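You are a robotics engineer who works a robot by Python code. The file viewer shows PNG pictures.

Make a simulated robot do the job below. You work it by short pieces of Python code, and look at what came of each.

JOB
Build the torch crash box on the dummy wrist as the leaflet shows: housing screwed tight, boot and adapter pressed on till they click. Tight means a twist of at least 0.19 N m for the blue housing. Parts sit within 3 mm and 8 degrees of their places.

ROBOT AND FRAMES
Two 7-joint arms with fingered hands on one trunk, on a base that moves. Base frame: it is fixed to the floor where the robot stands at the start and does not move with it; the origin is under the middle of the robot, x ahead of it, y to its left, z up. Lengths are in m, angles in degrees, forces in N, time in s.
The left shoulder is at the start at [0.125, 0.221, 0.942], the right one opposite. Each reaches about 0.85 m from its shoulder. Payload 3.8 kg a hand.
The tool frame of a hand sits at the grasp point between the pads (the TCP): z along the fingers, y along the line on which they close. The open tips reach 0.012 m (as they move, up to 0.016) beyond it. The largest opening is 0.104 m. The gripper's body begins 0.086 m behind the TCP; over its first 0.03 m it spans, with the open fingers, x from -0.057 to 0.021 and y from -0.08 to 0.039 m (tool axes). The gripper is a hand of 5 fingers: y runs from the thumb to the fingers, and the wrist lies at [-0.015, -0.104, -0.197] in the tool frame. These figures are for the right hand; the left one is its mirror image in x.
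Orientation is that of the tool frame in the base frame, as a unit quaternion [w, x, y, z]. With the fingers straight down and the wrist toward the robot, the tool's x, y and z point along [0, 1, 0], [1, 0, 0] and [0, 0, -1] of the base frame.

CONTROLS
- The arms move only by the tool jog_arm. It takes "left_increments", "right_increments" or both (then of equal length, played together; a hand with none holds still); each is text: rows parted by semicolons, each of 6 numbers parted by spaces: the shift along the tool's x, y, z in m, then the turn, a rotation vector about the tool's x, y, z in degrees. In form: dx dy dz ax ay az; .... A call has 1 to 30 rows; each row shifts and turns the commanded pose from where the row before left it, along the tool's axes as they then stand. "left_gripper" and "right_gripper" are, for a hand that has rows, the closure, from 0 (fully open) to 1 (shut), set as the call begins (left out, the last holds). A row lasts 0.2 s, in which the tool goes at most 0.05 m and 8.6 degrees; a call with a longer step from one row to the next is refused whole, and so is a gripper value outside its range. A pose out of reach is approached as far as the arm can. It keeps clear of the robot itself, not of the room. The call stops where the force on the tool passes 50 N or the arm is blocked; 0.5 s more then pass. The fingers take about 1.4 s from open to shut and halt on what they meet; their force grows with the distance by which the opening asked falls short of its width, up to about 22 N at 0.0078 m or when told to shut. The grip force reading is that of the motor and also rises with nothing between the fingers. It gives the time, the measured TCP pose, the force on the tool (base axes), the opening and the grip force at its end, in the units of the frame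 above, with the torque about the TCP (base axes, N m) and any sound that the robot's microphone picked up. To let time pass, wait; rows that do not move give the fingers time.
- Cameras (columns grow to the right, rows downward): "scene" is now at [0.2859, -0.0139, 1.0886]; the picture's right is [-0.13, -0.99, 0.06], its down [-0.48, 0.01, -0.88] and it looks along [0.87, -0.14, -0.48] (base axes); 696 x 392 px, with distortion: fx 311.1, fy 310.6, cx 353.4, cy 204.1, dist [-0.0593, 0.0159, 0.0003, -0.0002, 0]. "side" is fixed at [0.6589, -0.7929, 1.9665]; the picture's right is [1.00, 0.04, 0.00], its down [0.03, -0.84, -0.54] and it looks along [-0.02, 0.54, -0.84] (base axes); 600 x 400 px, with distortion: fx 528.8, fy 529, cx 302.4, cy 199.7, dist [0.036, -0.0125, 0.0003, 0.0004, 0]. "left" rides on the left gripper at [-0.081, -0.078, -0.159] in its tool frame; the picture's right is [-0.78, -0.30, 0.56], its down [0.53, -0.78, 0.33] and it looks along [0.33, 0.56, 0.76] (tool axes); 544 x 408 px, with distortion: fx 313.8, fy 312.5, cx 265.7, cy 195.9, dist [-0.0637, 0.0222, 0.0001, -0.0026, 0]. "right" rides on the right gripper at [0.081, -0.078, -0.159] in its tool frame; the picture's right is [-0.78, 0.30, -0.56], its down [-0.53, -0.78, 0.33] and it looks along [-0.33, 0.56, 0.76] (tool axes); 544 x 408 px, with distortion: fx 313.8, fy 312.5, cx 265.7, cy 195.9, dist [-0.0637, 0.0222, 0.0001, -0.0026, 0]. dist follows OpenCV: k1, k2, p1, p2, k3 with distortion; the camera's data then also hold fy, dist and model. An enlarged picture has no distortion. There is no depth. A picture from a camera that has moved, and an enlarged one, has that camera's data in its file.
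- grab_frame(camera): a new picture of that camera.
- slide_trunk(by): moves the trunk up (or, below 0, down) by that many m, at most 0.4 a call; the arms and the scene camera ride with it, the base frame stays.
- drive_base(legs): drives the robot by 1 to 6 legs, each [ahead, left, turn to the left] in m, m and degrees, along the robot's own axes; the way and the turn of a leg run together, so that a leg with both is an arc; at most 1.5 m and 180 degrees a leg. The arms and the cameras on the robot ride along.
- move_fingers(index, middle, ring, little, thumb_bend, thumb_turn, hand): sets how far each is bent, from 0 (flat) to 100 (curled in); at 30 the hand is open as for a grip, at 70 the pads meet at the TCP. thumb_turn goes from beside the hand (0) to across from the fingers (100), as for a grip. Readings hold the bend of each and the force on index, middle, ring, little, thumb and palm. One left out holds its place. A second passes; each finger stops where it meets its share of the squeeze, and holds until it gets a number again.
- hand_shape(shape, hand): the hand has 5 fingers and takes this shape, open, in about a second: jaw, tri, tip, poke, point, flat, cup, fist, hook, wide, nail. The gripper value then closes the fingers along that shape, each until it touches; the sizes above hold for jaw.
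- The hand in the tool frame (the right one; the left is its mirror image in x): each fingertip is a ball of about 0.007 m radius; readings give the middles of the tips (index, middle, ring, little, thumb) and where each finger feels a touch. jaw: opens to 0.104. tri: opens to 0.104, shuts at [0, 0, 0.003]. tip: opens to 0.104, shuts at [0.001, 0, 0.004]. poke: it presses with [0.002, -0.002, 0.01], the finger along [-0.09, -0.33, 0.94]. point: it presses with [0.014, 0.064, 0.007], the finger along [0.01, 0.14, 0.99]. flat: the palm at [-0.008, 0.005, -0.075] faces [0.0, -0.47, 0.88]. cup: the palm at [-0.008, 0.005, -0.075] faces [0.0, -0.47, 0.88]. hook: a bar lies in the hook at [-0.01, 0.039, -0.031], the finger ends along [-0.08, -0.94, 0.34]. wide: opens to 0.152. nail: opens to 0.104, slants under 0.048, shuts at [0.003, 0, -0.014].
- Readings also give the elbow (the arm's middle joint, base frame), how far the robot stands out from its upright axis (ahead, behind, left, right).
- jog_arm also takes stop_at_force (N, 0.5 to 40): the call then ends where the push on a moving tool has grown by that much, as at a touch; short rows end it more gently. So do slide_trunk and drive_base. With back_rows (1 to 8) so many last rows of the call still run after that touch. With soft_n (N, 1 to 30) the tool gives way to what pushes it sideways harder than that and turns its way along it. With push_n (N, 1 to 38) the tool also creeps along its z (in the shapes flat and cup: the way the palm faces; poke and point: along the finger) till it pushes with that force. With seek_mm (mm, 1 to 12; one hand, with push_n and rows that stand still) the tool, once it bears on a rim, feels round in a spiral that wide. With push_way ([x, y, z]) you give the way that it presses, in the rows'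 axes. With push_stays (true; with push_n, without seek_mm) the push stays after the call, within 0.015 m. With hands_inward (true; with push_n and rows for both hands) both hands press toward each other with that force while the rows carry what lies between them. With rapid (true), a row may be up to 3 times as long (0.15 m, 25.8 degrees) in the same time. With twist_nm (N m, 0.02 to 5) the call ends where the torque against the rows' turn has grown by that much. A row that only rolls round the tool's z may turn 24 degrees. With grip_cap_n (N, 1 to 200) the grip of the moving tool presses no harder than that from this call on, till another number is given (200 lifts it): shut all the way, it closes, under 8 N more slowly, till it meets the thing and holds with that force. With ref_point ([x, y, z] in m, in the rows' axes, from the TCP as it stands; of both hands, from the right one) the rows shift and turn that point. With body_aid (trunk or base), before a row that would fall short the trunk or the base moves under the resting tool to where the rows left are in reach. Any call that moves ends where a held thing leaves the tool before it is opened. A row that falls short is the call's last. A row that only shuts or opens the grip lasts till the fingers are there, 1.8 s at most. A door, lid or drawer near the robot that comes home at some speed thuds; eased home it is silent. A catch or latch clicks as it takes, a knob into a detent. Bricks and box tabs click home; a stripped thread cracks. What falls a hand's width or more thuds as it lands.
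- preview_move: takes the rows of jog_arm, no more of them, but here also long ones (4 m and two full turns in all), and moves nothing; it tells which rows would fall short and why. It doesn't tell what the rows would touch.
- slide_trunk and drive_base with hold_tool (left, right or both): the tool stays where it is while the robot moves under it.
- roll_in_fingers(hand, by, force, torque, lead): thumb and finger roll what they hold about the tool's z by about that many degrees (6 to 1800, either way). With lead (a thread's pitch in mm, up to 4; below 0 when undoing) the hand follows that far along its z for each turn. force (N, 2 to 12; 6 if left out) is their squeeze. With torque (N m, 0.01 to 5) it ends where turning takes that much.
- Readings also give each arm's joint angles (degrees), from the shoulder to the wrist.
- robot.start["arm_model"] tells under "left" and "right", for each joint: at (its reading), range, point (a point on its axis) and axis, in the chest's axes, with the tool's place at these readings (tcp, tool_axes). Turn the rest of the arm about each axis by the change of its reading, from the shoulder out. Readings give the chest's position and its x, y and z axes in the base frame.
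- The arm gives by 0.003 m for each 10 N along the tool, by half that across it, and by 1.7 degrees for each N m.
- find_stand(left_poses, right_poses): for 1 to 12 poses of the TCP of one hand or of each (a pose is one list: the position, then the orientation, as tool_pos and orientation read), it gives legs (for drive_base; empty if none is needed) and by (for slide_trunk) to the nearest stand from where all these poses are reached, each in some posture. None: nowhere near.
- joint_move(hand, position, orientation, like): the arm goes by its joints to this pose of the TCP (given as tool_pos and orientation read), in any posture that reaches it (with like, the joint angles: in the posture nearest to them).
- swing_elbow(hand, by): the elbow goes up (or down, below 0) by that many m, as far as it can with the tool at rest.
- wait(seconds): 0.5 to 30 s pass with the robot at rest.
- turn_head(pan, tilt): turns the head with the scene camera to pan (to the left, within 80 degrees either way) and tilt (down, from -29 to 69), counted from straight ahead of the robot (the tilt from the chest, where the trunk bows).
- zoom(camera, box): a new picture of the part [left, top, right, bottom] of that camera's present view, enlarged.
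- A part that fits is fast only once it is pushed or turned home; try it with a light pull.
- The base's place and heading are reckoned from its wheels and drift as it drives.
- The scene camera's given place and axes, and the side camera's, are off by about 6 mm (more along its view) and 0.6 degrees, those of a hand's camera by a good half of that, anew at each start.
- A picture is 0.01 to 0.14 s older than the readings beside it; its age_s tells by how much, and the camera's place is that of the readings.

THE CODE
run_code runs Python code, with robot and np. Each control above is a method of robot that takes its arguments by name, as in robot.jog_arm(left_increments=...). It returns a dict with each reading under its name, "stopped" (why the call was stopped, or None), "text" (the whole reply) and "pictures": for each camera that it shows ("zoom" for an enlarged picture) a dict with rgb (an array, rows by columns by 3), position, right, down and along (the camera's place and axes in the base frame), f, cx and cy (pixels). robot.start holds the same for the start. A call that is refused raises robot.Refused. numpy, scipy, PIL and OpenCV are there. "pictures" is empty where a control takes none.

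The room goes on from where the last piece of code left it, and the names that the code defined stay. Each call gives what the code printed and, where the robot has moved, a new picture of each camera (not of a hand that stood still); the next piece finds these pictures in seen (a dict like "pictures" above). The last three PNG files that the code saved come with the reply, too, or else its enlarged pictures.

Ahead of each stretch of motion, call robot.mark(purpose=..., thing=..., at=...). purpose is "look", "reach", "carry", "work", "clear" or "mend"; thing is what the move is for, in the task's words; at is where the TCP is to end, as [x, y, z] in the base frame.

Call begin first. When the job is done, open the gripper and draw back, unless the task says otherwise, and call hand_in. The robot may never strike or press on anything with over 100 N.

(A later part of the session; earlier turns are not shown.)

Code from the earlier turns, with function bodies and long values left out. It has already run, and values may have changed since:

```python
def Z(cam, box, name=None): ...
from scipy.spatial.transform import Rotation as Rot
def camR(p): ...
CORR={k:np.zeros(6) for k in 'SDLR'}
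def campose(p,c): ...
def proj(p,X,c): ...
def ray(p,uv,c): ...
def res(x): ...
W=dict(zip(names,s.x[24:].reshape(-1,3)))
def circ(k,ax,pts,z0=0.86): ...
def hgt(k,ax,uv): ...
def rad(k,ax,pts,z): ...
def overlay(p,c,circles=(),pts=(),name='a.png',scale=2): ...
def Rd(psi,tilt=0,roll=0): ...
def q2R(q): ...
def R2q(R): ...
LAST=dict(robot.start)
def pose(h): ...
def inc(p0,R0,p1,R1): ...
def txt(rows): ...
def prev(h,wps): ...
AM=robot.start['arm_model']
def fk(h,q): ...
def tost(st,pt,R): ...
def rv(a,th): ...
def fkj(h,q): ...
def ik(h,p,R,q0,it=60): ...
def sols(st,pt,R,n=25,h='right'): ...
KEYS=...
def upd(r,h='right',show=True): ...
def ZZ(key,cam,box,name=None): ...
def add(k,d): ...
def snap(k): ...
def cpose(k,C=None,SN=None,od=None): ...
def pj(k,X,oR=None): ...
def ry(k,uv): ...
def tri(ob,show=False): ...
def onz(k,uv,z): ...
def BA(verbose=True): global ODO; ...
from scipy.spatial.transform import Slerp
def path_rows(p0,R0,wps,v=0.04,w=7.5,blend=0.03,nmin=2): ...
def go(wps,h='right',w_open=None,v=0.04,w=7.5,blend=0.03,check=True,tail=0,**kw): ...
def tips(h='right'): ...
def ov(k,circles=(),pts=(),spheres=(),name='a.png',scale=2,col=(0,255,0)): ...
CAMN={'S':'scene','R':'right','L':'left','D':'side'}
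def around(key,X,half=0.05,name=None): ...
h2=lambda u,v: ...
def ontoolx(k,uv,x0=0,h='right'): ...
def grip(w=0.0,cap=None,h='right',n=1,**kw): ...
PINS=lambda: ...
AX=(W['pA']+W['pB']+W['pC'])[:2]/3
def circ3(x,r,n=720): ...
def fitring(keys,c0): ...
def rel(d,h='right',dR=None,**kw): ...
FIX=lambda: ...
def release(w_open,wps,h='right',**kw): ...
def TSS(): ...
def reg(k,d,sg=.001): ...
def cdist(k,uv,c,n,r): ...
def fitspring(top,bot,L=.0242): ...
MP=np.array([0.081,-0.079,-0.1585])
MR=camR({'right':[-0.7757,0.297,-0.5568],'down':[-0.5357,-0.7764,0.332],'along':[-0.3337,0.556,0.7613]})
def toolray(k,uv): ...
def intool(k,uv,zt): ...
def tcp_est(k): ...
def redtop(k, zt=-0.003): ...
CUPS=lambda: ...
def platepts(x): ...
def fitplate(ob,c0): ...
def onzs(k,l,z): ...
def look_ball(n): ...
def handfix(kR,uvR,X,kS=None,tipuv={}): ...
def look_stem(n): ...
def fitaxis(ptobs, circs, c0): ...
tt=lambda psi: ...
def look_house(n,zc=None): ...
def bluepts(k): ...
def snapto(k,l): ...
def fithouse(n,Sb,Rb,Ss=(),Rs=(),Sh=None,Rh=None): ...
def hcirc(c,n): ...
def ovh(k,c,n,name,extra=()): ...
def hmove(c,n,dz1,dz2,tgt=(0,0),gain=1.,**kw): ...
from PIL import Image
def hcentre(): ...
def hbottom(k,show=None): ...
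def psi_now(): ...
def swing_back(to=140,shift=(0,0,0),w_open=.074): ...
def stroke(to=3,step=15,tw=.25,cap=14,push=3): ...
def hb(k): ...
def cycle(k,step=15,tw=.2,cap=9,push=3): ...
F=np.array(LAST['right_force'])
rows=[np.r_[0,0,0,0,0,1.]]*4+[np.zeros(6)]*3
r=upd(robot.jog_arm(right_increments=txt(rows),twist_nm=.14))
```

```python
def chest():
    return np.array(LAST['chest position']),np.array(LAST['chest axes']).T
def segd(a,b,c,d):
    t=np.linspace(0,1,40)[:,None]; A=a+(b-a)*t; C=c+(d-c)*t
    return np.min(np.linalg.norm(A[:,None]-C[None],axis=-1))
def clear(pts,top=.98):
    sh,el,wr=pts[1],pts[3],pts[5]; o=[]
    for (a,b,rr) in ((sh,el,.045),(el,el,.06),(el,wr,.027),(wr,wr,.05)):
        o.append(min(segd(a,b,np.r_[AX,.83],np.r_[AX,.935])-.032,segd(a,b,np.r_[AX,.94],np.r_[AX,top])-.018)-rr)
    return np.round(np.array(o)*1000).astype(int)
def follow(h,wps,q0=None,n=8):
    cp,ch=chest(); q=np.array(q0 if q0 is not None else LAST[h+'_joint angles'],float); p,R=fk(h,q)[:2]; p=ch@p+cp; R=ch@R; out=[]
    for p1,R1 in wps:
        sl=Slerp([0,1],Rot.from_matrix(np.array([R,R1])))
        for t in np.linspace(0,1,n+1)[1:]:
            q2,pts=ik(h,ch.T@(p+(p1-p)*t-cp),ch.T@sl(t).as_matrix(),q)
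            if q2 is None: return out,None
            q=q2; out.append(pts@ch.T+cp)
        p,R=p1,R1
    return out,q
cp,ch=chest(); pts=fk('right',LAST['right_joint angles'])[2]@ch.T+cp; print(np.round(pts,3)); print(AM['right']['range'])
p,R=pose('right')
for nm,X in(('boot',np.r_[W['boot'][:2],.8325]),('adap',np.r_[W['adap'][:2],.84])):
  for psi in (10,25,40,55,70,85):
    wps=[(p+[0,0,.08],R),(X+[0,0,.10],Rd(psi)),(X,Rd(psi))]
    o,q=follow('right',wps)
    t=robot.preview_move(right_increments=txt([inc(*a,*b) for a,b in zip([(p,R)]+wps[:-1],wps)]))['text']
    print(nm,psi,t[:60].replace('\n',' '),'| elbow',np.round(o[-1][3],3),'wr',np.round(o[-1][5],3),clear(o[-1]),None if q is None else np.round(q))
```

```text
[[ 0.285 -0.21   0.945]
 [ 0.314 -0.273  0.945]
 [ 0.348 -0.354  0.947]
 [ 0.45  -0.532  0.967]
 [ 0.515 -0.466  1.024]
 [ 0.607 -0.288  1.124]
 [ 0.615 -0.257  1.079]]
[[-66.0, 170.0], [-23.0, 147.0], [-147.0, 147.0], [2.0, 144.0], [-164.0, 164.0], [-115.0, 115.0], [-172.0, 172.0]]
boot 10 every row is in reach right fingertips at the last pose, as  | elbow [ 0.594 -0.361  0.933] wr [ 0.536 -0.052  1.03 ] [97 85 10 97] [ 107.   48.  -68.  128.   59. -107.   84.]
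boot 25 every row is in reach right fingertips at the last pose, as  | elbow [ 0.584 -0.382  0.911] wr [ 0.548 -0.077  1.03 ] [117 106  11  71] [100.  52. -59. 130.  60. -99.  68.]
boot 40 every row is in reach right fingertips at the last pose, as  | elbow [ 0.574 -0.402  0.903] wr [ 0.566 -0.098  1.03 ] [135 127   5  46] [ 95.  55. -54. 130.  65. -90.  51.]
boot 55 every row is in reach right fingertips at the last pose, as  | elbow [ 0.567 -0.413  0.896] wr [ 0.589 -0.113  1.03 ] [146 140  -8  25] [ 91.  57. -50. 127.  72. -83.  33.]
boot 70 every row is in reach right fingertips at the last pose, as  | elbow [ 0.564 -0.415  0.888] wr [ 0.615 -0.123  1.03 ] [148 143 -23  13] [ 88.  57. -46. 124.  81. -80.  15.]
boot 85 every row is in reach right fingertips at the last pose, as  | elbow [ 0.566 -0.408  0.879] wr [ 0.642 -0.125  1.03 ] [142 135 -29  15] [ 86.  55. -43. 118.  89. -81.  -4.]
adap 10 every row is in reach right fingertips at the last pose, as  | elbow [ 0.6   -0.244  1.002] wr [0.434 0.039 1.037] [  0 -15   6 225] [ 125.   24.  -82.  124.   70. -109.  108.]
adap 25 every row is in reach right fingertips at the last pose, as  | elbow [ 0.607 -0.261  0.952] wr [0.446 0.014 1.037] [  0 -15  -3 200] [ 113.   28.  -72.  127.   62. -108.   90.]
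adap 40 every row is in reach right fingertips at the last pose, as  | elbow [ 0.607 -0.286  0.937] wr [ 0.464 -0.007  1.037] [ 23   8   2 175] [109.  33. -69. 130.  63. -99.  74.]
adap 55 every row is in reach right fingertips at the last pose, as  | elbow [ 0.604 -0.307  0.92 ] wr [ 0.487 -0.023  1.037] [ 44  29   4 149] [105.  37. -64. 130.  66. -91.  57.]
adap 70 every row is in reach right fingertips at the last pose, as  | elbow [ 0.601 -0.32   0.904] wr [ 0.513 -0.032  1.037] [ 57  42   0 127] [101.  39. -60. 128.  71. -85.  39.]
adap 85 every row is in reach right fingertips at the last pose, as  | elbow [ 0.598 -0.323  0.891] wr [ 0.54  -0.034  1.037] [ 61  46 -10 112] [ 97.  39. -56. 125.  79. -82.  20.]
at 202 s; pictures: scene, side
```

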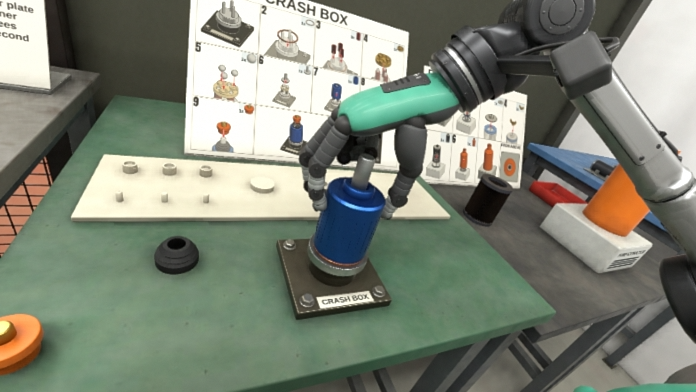

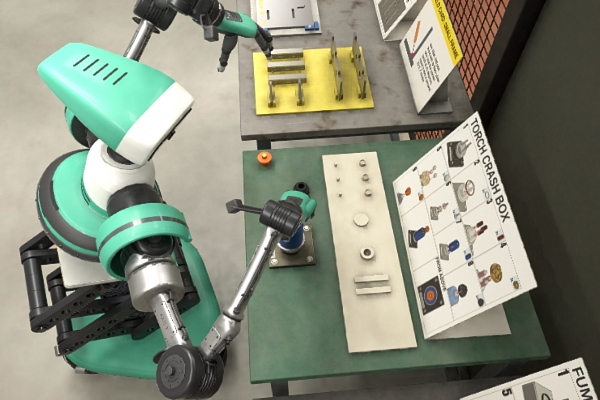

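```python
print(MP, CAMN, KEYS); print({k:np.round(v,4).tolist() for k,v in W.items()})
pL,RL=pose('left')
for psi in (0,-25,-45,-65,-85):
    B=np.r_[W['boot'][:2],.8325]; A=np.r_[W['adap'][:2],.84]
    wps=[(B+[0,0,.08],Rd(psi)),(B,Rd(psi)),(np.r_[B[:2],1.0],Rd(psi)),(np.r_[AX,1.02],Rd(psi)),(np.r_[AX,.95],Rd(psi)),(np.r_[AX,1.02],Rd(psi)),(A+[0,0,.1],Rd(psi)),(A,Rd(psi))]
    t=robot.preview_move(left_increments=txt([inc(*a,*b) for a,b in zip([(pL,RL)]+wps[:-1],wps)]))['text']
    print(psi,t[:300].split('\n')[0])
    o,q=follow('left',wps)
    for i in (15,31,39,63):
        if i<len(o): print('    ',i,'elbow',np.round(o[i][3],3),'wr',np.round(o[i][5],3))
r=robot.grab_frame(camera='left')
Image.fromarray(r['pictures']['left']['rgb']).resize((1088,816),Image.LANCZOS).save('left_now.png')
```

```text
[ 0.081  -0.079  -0.1585] {'S': 'scene', 'R': 'right', 'L': 'left', 'D': 'side'} ['clock', '{h}_tool_pos', '{h}_force', '{h}_torque', '{h}_grip_width', '{h}_gripper_force', '{h}_finger forces', '{h}_elbow', '{h}_joint angles']
{'pA': [0.6076, -0.1736, 0.9153], 'pB': [0.6109, -0.2012, 0.9154], 'pC': [0.6332, -0.1845, 0.9153], 'NL': [0.5703, -0.1497, 0.8371], 'NR': [0.5805, -0.2334, 0.8372], 'FL': [0.654, -0.1391, 0.8372], 'FR': [0.6645, -0.223, 0.8371], 'b1': [0.7972, 0.0692, 0.8429], 'b2': [0.8034, 0.0213, 0.8429], 'b3': [0.8095, -0.0265, 0.8429], 's1': [0.7663, 0.0635, 0.8529], 's2': [0.7566, 0.0067, 0.8529], 's3': [0.8461, -0.1839, 0.8529], 'stem': [0.8008, -0.2033, 0.8902], 'adap': [0.5347, 0.0715, 0.8515], 'boot': [0.6365, -0.0192, 0.8428], 'house': [0.8154, -0.3793, 0.9072], 'tNL': [0.689, 0.095, 0.8272], 'tFL': [0.8364, 0.114, 0.8272], 'tNR': [0.7564, -0.4406, 0.8271], 'tabNL': [0.4694, 0.108, 0.8167], 'ring': [0.8088, -0.2814, 0.8374], 'cup1': [0.7971, -0.0966, 0.8476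], 'cup2': [0.7779, -0.1174, 0.8476], 'cup3': [0.8052, -0.1236, 0.8475], 'lfTL': [1.0218, 0.0288, 1.0885], 'lfTR': [1.0685, -0.3866, 1.0884], 'lfBL': [0.8751, 0.0136, 0.8303], 'k1': [0.6236, -0.1716, 0.9168], 'k2': [0.6017, -0.1877, 0.9168], 'k3': [0.6269, -0.1996, 0.9168], 'ball2': [0.6237, -0.1708, 0.9201]}
0 every row is in reach
     15 elbow [0.372 0.282 0.996] wr [ 0.532 -0.004  1.03 ]
     31 elbow [0.376 0.104 1.099] wr [ 0.513 -0.171  1.217]
     39 elbow [0.391 0.126 1.073] wr [ 0.513 -0.171  1.147]
     63 elbow [0.283 0.375 0.977] wr [0.43  0.087 1.037]
-25 every row is in reach
     15 elbow [0.362 0.302 0.964] wr [0.548 0.038 1.03 ]
     31 elbow [0.386 0.136 1.083] wr [ 0.529 -0.129  1.217]
     39 elbow [0.398 0.159 1.053] wr [ 0.529 -0.129  1.147]
     63 elbow [0.264 0.388 0.946] wr [0.446 0.129 1.037]
-45 every row is in reach
     15 elbow [0.363 0.303 0.941] wr [0.573 0.065 1.03 ]
     31 elbow [0.393 0.144 1.068] wr [ 0.554 -0.102  1.217]
     39 elbow [0.404 0.169 1.034] wr [ 0.554 -0.102  1.147]
     63 elbow [0.265 0.386 0.924] wr [0.471 0.156 1.037]
-65 every row is in reach
     15 elbow [0.372 0.289 0.926] wr [0.606 0.082 1.03 ]
     31 elbow [0.399 0.132 1.057] wr [ 0.587 -0.085  1.217]
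     39 elbow [0.41  0.16  1.018] wr [ 0.587 -0.085  1.147]
     63 elbow [0.28  0.376 0.907] wr [0.504 0.173 1.037]
-85 left hand would fall short: row 4, 6 (row 4: the arm would meet the other arm; short by 0.006 m and 0.0 degrees; another posture of the arm reaches the last pose; with body_aid the robot looks for a place from which the rows are in reach)
     15 elbow [0.386 0.264 0.923] wr [0.642 0.086 1.03 ]
at 202 s; pictures: scene, side, left_now.png
```

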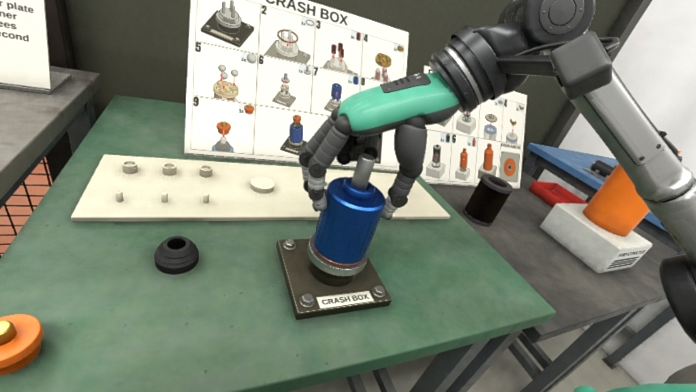

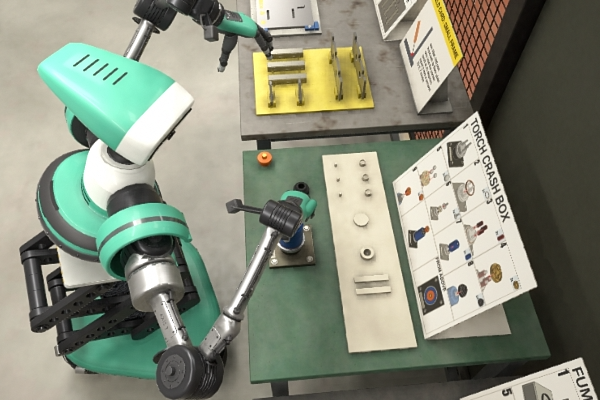

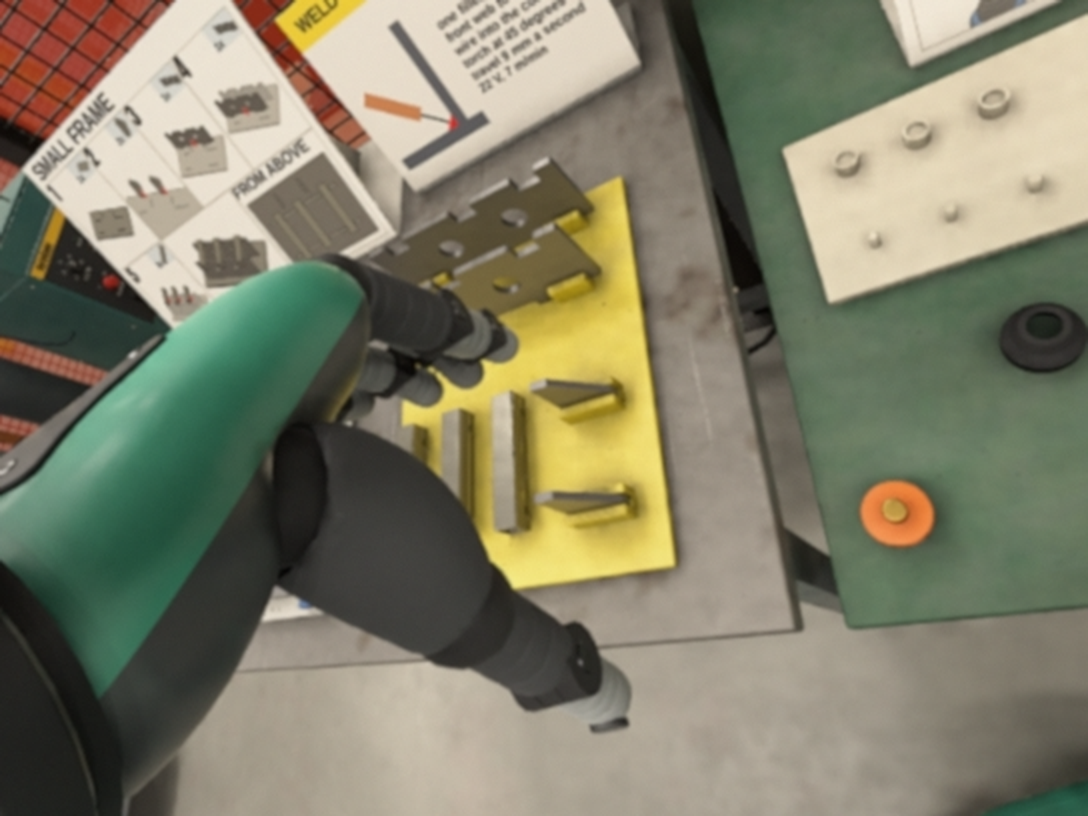

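```python
print(CORR)
p,R=pose('right')
def proj_from(pt,Rt,X):
    o=pt+Rt@MP; Rc=Rt@MR; v=(np.array(X)-o)@Rc; return np.round([265.7+313.8*v[0]/v[2],195.9+312.5*v[1]/v[2],v[2]*1000])
for pk,ps in(((.61,-.39,1.0),77),((.63,-.39,1.0),77),((.63,-.39,1.0),90),((.60,-.39,1.0),65),((.63,-.37,1.0),77)):
    pk=np.array(pk); wps=[(p+[0,0,.075],R),(pk,Rd(ps))]; o,q=follow('right',wps)
    t=robot.preview_move(right_increments=txt([inc(*a,*b) for a,b in zip([(p,R)]+wps[:-1],wps)]))['text']
    print(pk,ps,t.split('\n')[0][:80],np.round(o[-1][3],3),None if q is None else np.round(q),[proj_from(pk,Rd(ps),[*AX,z]) for z in(.94,.98,1.02)],proj_from(pk,Rd(ps),W['boot']))
around('L68_a',W['adap'],.05); ov('L68_a',[(*W['adap'][:2],.841,.019),(*W['adap'],.005)],[W['tabNL']],[],'a.png')
around('L68_b',W['boot'],.06); ov('L68_b',[(*W['boot'],.0125),(*W['boot'],.0086),(*W['boot'][:2],.829,.021)],[],[],'b.png')
around('L68_c',(W['tNL']+W['tFL'])/2+[0,-.04,0],.12); ov('L68_c',[],[W['tNL'],W['tFL'],W['lfBL']],[],'c.png')
```

```text
{'S': array([-0.00180947,  0.00296583, -0.00059618,  0.00274709,  0.00273716,
        0.00276511]), 'D': array([ 0.00289842,  0.00214394, -0.00049592,  0.00350792,  0.00786021,
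        0.00035802]), 'L': array([ 0.00137375,  0.00309   , -0.00175251, -0.00497539, -0.00360066,
        0.00494565]), 'R': array([ 0.00108008,  0.00109466, -0.00487105,  0.00136549,  0.00506493,
       -0.00017377])}
[ 0.61 -0.39  1.  ] 77 every row is in reach [ 0.345 -0.56   1.   ] [  96.  114.  -36.  101.  138. -101.  -44.] [array([260.,  83., 336.]), array([282.,  58., 305.]), array([310.,  28., 275.])] [250.  52. 496.]
[ 0.63 -0.39  1.  ] 77 every row is in reach [ 0.366 -0.557  0.999] [  93.  111.  -33.   97.  135. -102.  -44.] [array([244.,  73., 327.]), array([265.,  46., 296.]), array([292.,  14., 266.])] [239.  45. 487.]
[ 0.63 -0.39  1.  ] 90 every row is in reach [ 0.393 -0.551  0.993] [  90.  105.  -29.   93.  137. -109.  -52.] [array([279.,  96., 346.]), array([303.,  74., 316.]), array([331.,  46., 285.])] [281.  77. 520.]
[ 0.6  -0.39  1.  ] 65 every row is in reach [ 0.316 -0.561  1.   ] [100. 120. -38. 106. 136. -96. -34.] [array([233.,  67., 320.]), array([254.,  39., 290.]), array([280.,   5., 259.])] [211.  27. 465.]
[ 0.63 -0.37  1.  ] 77 every row is in reach [ 0.372 -0.556  0.997] [  93.  109.  -32.  100.  135. -100.  -41.] [array([241.,  87., 317.]), array([263.,  61., 287.]), array([290.,  28., 256.])] [237.  53. 478.]
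at 202 s; pictures: scene, side, a.png, b.png, c.png
```

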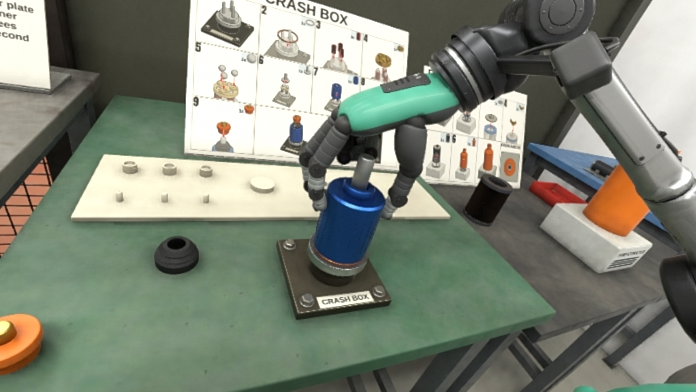

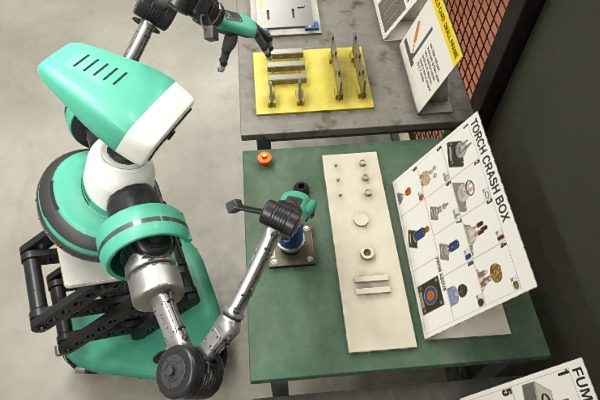

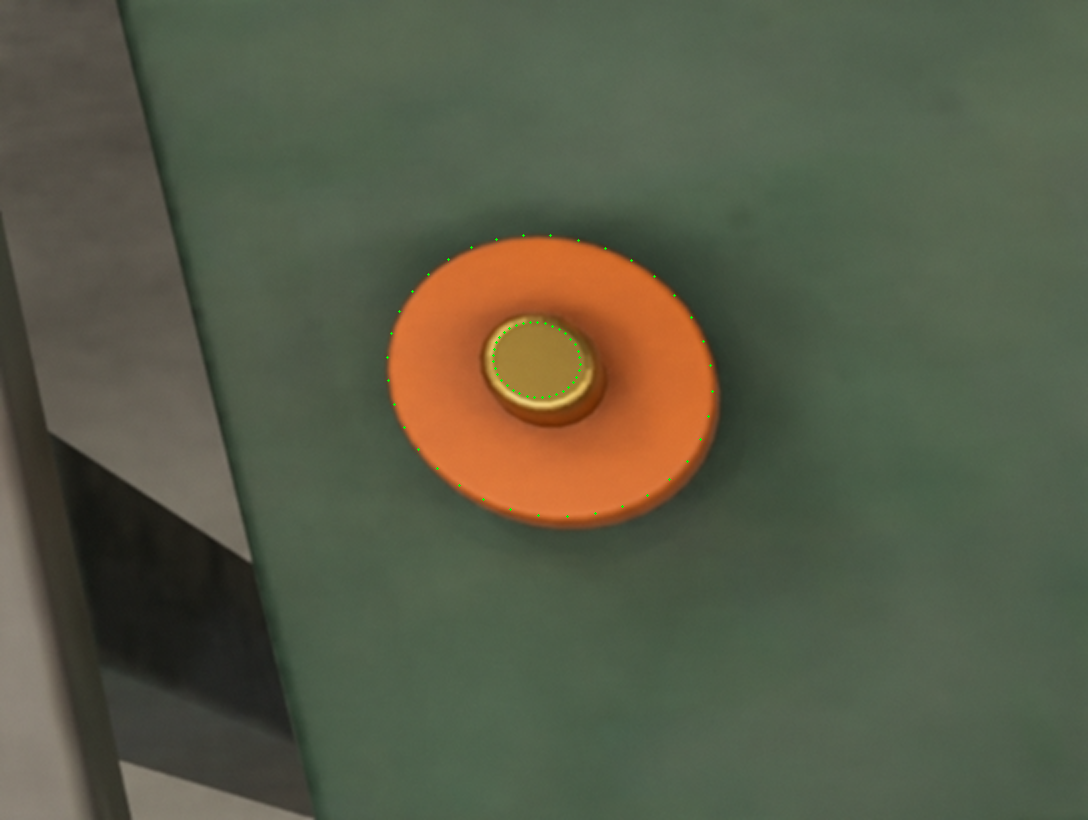

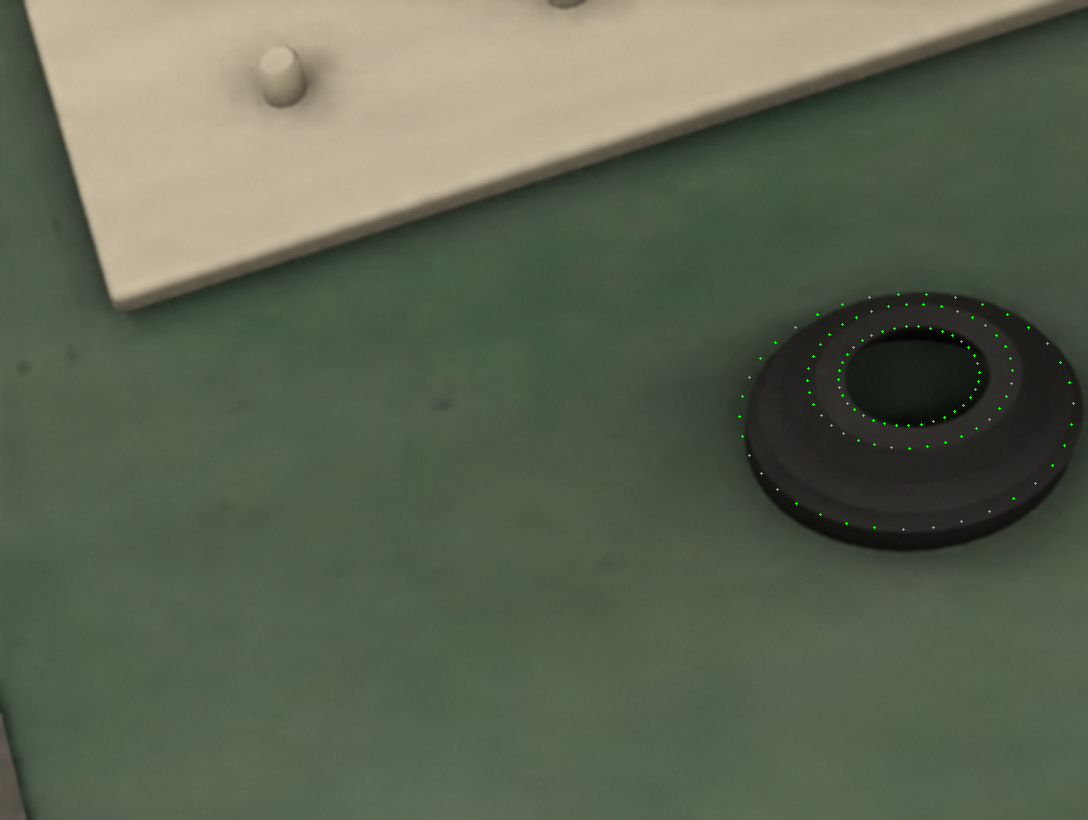

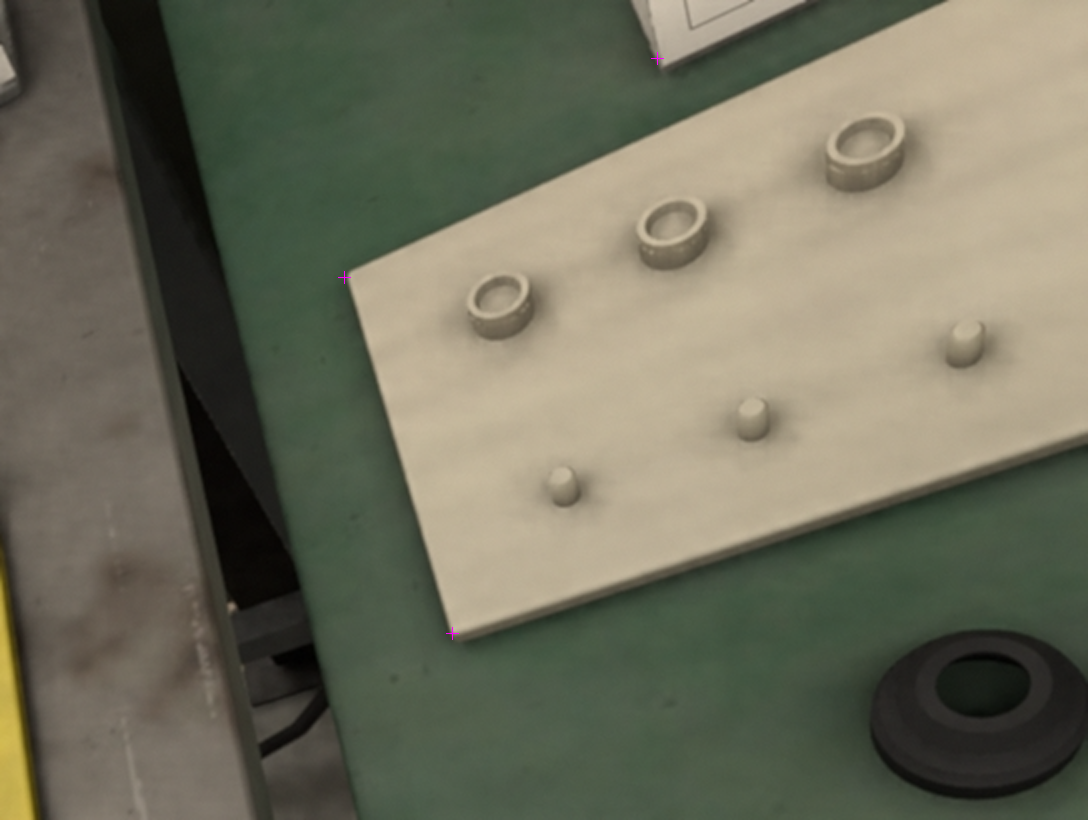

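```python
p,R=pose('right'); PK=np.array([.625,-.385,1.0])
robot.mark(purpose='clear',thing='blue housing',at=PK.tolist())
release(.085,[(np.r_[p[:2],1.012],R),(PK,Rd(85))],v=.035,blend=.02)
PSL=-68
B=np.r_[W['boot'][:2],.8325]
robot.mark(purpose='reach',thing='black boot',at=B.tolist())
upd(robot.hand_shape(shape='tri',hand='left'),'left')
go([(B+[0,0,.09],Rd(PSL)),(B+[0,0,.014],Rd(PSL))],h='left',w_open=.062,v=.04,w=8.,blend=.04)
print(LAST['left_fingertips'])
def ltips():
    p,R=pose('left'); return p+np.array(LAST['left_fingertips'])@R.T
def LSS():
    t=ltips(); return [(*t[0],.0065),(*t[1],.0065),(*t[4],.0075)]
bc=[(*W['boot'],.0086),(*W['boot'][:2],.829,.021)]
around('S69_a',W['boot'],.045); ov('S69_a',bc,[],LSS(),'a.png')
around('L69_a',W['boot'],.05); ov('L69_a',bc,[],LSS(),'b.png')
around('R69_a',[*AX,.96],.045); ov('R69_a',[(*AX,.977,.008),(*AX,.947,.015),(*AX,.947,.0105),(*AX,.9373,.0298)],[],[],'c.png')
```

```text
stopped: None | psi 84.3 zaxis [ 0.002 -0.    -1.   ] | {'clock': 206.1, 'tool_pos': [0.6221, -0.3859, 0.999], 'force': [0.1, 0.2, 0.4], 'torque': [-0.02, -0.05, 0.0], 'grip_width': 0.0867, 'gripper_force': 0.1, 'finger forces': [0.0, 0.1, 0.1, 0.0, 0.1, 0.0], 'elbow': [0.3738, -0.554, 0.9921], 'joint angles': [95.8, 108.2, -34.3, 97.2, 136.5, -105.6, -47.7]}
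   TEXT: ["right joints allow a turn about the tool's z of: [190.0, -40.0]"]
stopped: None | psi 25.0 zaxis [ 0.  0. -1.] | {'clock': 207.0, 'tool_pos': [0.4992, 0.1487, 1.1013], 'force': [-0.6, 0.1, -0.1], 'torque': [-0.02, 0.0, 0.04], 'grip_width': 0.1021, 'gripper_force': 0.0, 'finger forces': [0.1, 0.0, 0.1, 0.1, 0.1, 0.0], 'elbow': [0.2557, 0.3393, 1.1013], 'joint angles': [147.8, 33.3, -64.0, 99.8, 91.9, -114.5, 66.3]}
stopped: None | psi -68.0 zaxis [ 0.    -0.002 -1.   ] | {'clock': 210.7, 'tool_pos': [0.6364, -0.0178, 0.8478], 'force': [0.1, 0.0, 0.0], 'torque': [0.0, 0.01, 0.05], 'grip_width': 0.0608, 'gripper_force': 0.1, 'finger forces': [0.0, 0.1, 0.1, 0.1, 0.0, 0.1], 'elbow': [0.375, 0.2889, 0.9348], 'joint angles': [109.8, 13.1, -68.7, 85.9, 97.8, -75.4, -21.3]}
   TEXT: ["left joints allow a turn about the tool's z of: [70.0, -170.0]"]
   err mm [-0.1  1.4  1.3] deg [-0.11 -0.02  0.01]
[[-0.0088, 0.0377, 0.0038], [0.0093, 0.0379, 0.0033], [0.0257, -0.0072, -0.0546], [0.0356, -0.0083, -0.0616], [-0.0003, -0.0383, 0.0033]]
at 211 s; pictures: scene, right, left, side, a.png, b.png, c.png
```

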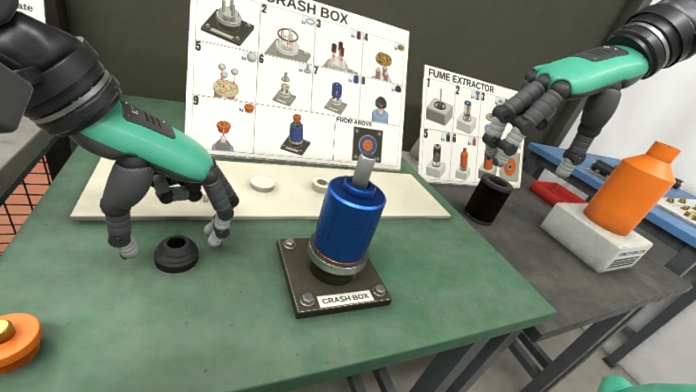

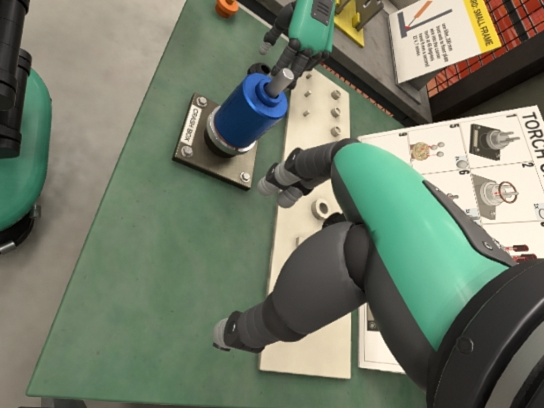

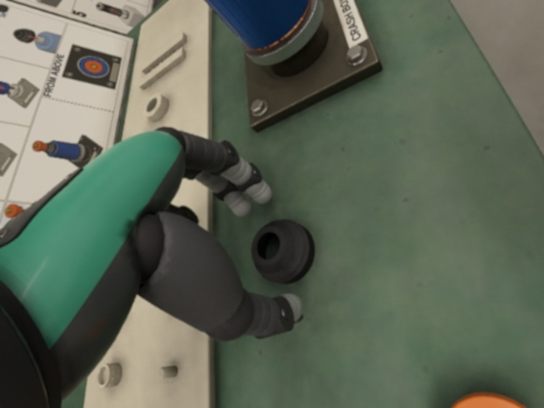

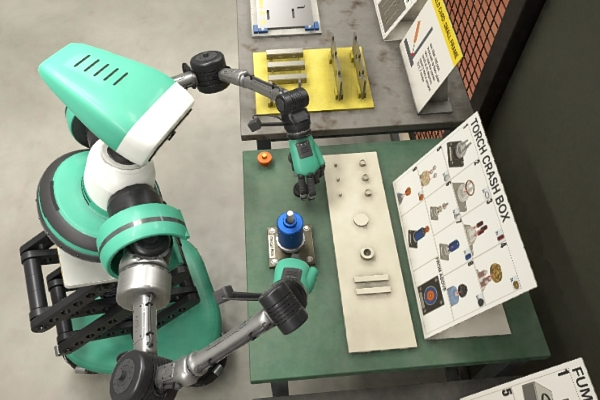

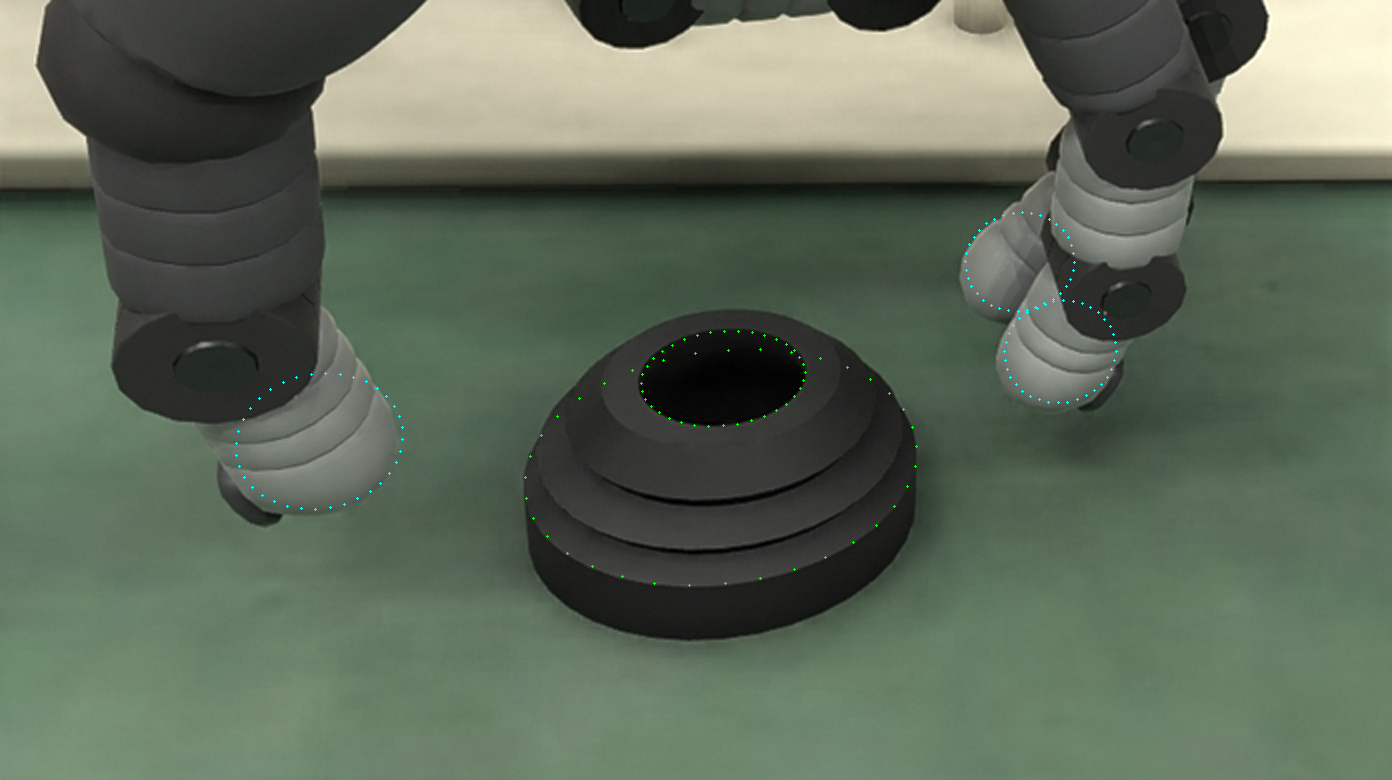

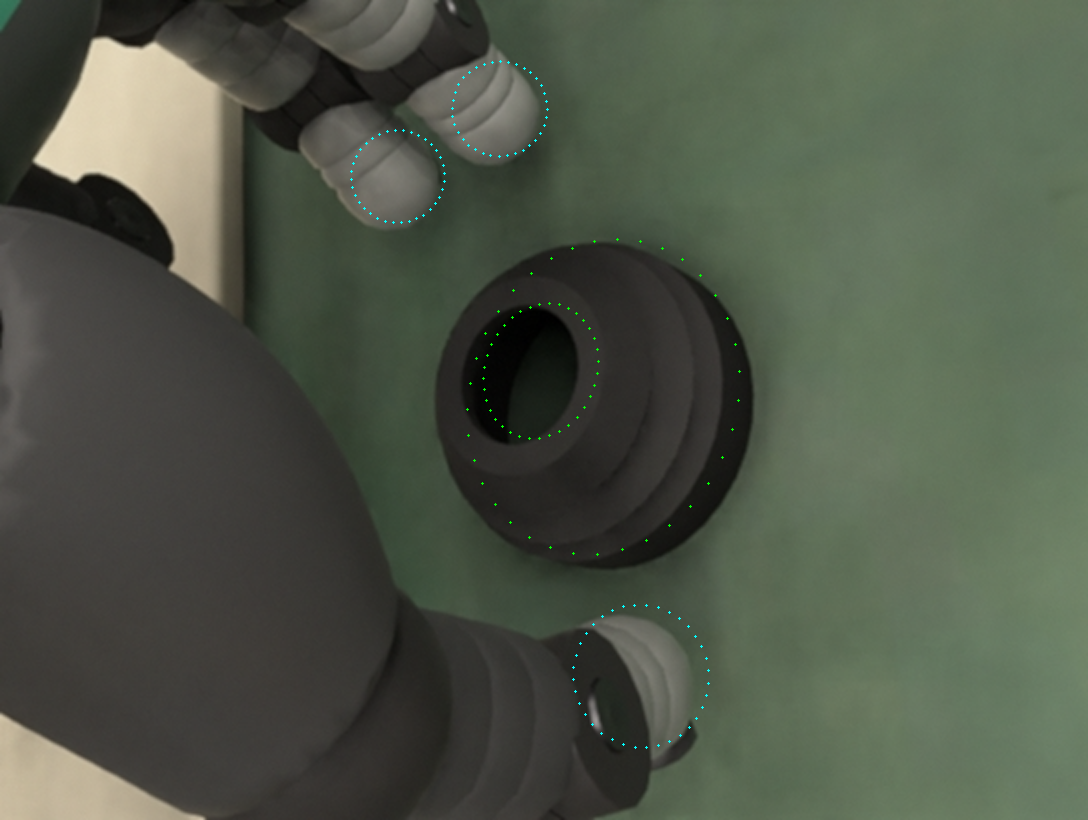

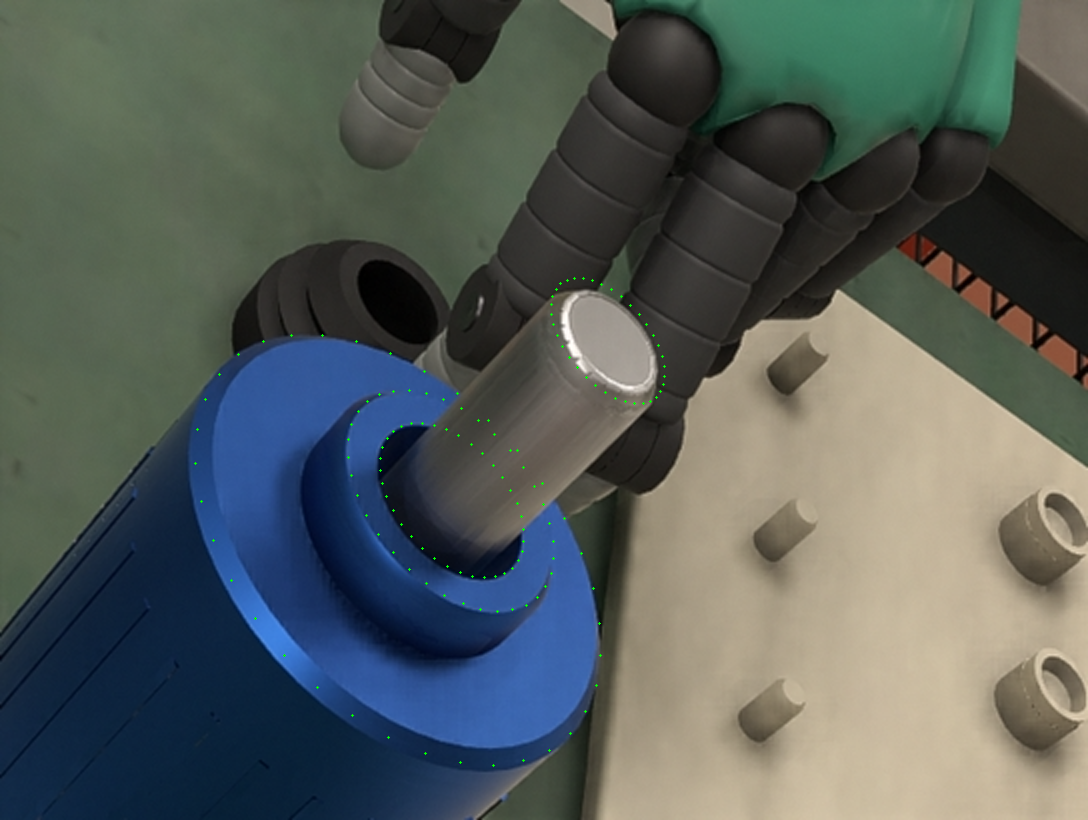

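```python
rel([[.0008,-.0013,-.0153]],h='left',v=.006,stop_at_force=2.5)
around('S70_a',W['boot'],.04); ov('S70_a',bc,[],LSS(),'a.png')
print(np.round(ltips(),4))
```

```text
stopped: None | psi -68.0 zaxis [ 0.  0. -1.] | {'clock': 212.0, 'tool_pos': [0.6369, -0.0194, 0.8316], 'force': [-0.4, 0.6, -0.7], 'torque': [-0.01, -0.03, -0.01], 'grip_width': 0.0608, 'gripper_force': 0.1, 'finger forces': [0.0, 0.0, 0.1, 0.1, 0.0, 0.0], 'elbow': [0.3734, 0.2861, 0.9295], 'joint angles': [108.4, 13.2, -69.4, 86.3, 96.7, -74.3, -21.6]}
   TEXT: ["left joints allow a turn about the tool's z of: [70.0, -170.0]"]
   err mm [-0.3 -0.3 -0.9] deg [0.11 0.02 0.  ]
[[ 0.6429 -0.0576  0.8278]
 [ 0.6597 -0.0511  0.8283]
 [ 0.658  -0.0031  0.8862]
 [ 0.6668  0.0016  0.8932]
 [ 0.6223  0.016   0.8283]]
at 212 s; pictures: scene, left, side, a.png
```

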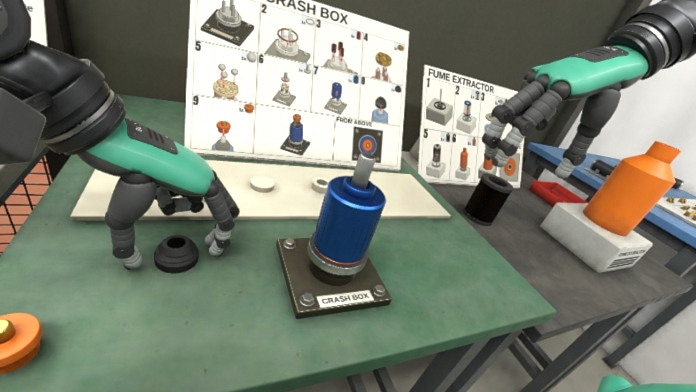

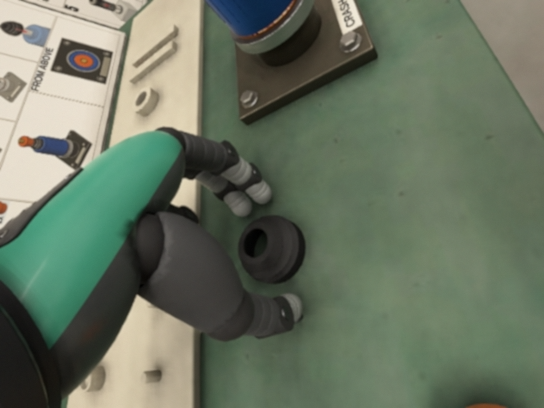

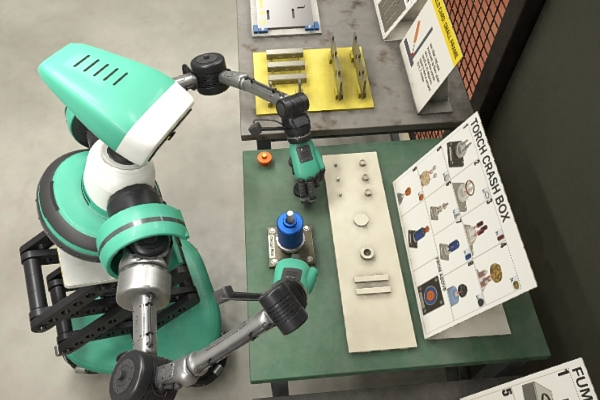

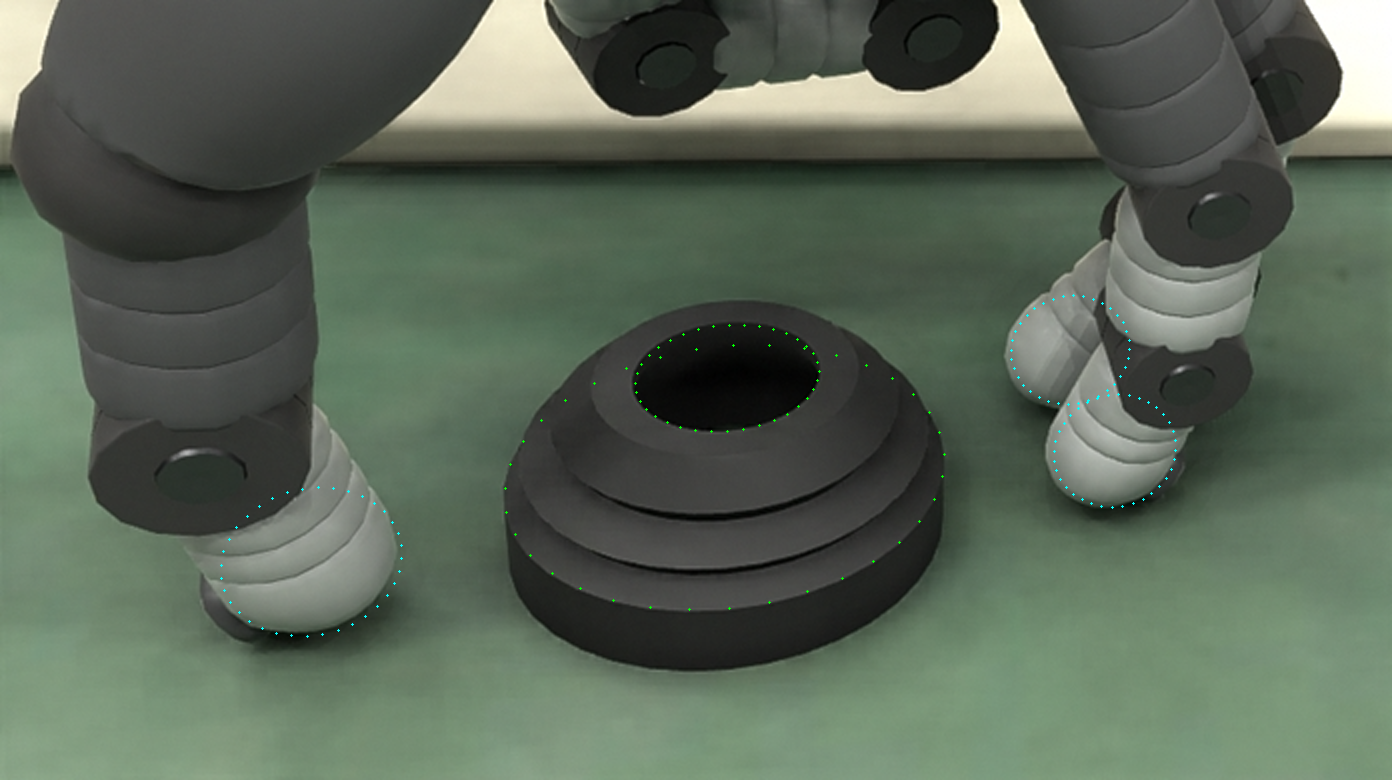

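```python
grip(0.0,cap=12,h='left')
print(LAST['left_fingertips'],LAST.get('left_touch'))
around('S71_a',W['boot'],.04); ov('S71_a',bc,[],LSS(),'a.png')
around('L71_a',W['boot'],.04); ov('L71_a',bc,[],LSS(),'b.png')
```

```text
stopped: None | psi -68.0 zaxis [ 0.  0. -1.] | {'clock': 213.5, 'tool_pos': [0.637, -0.0194, 0.8319], 'force': [-0.2, -0.8, -0.6], 'torque': [-0.01, -0.04, -0.01], 'grip_width': 0.0354, 'gripper_force': 12.0, 'finger forces': [3.5, 4.1, 0.0, 0.0, 7.3, 0.1], 'elbow': [0.3743, 0.2882, 0.931], 'joint angles': [108.4, 13.2, -69.4, 86.3, 96.7, -74.3, -21.6]}
   TEXT: ["left joints allow a turn about the tool's z of: [70.0, -170.0]"]
[[-0.0085, 0.0238, 0.0042], [0.0096, 0.024, 0.0045], [0.0244, -0.0067, -0.0568], [0.0363, -0.0078, -0.0624], [-0.0012, -0.0262, 0.0032]] [[-0.0067, 0.0187, 0.0042], [0.0074, 0.0194, 0.0035], None, None, [0.0006, -0.0216, 0.004]]
at 214 s; pictures: scene, left, side, a.png, b.png
```

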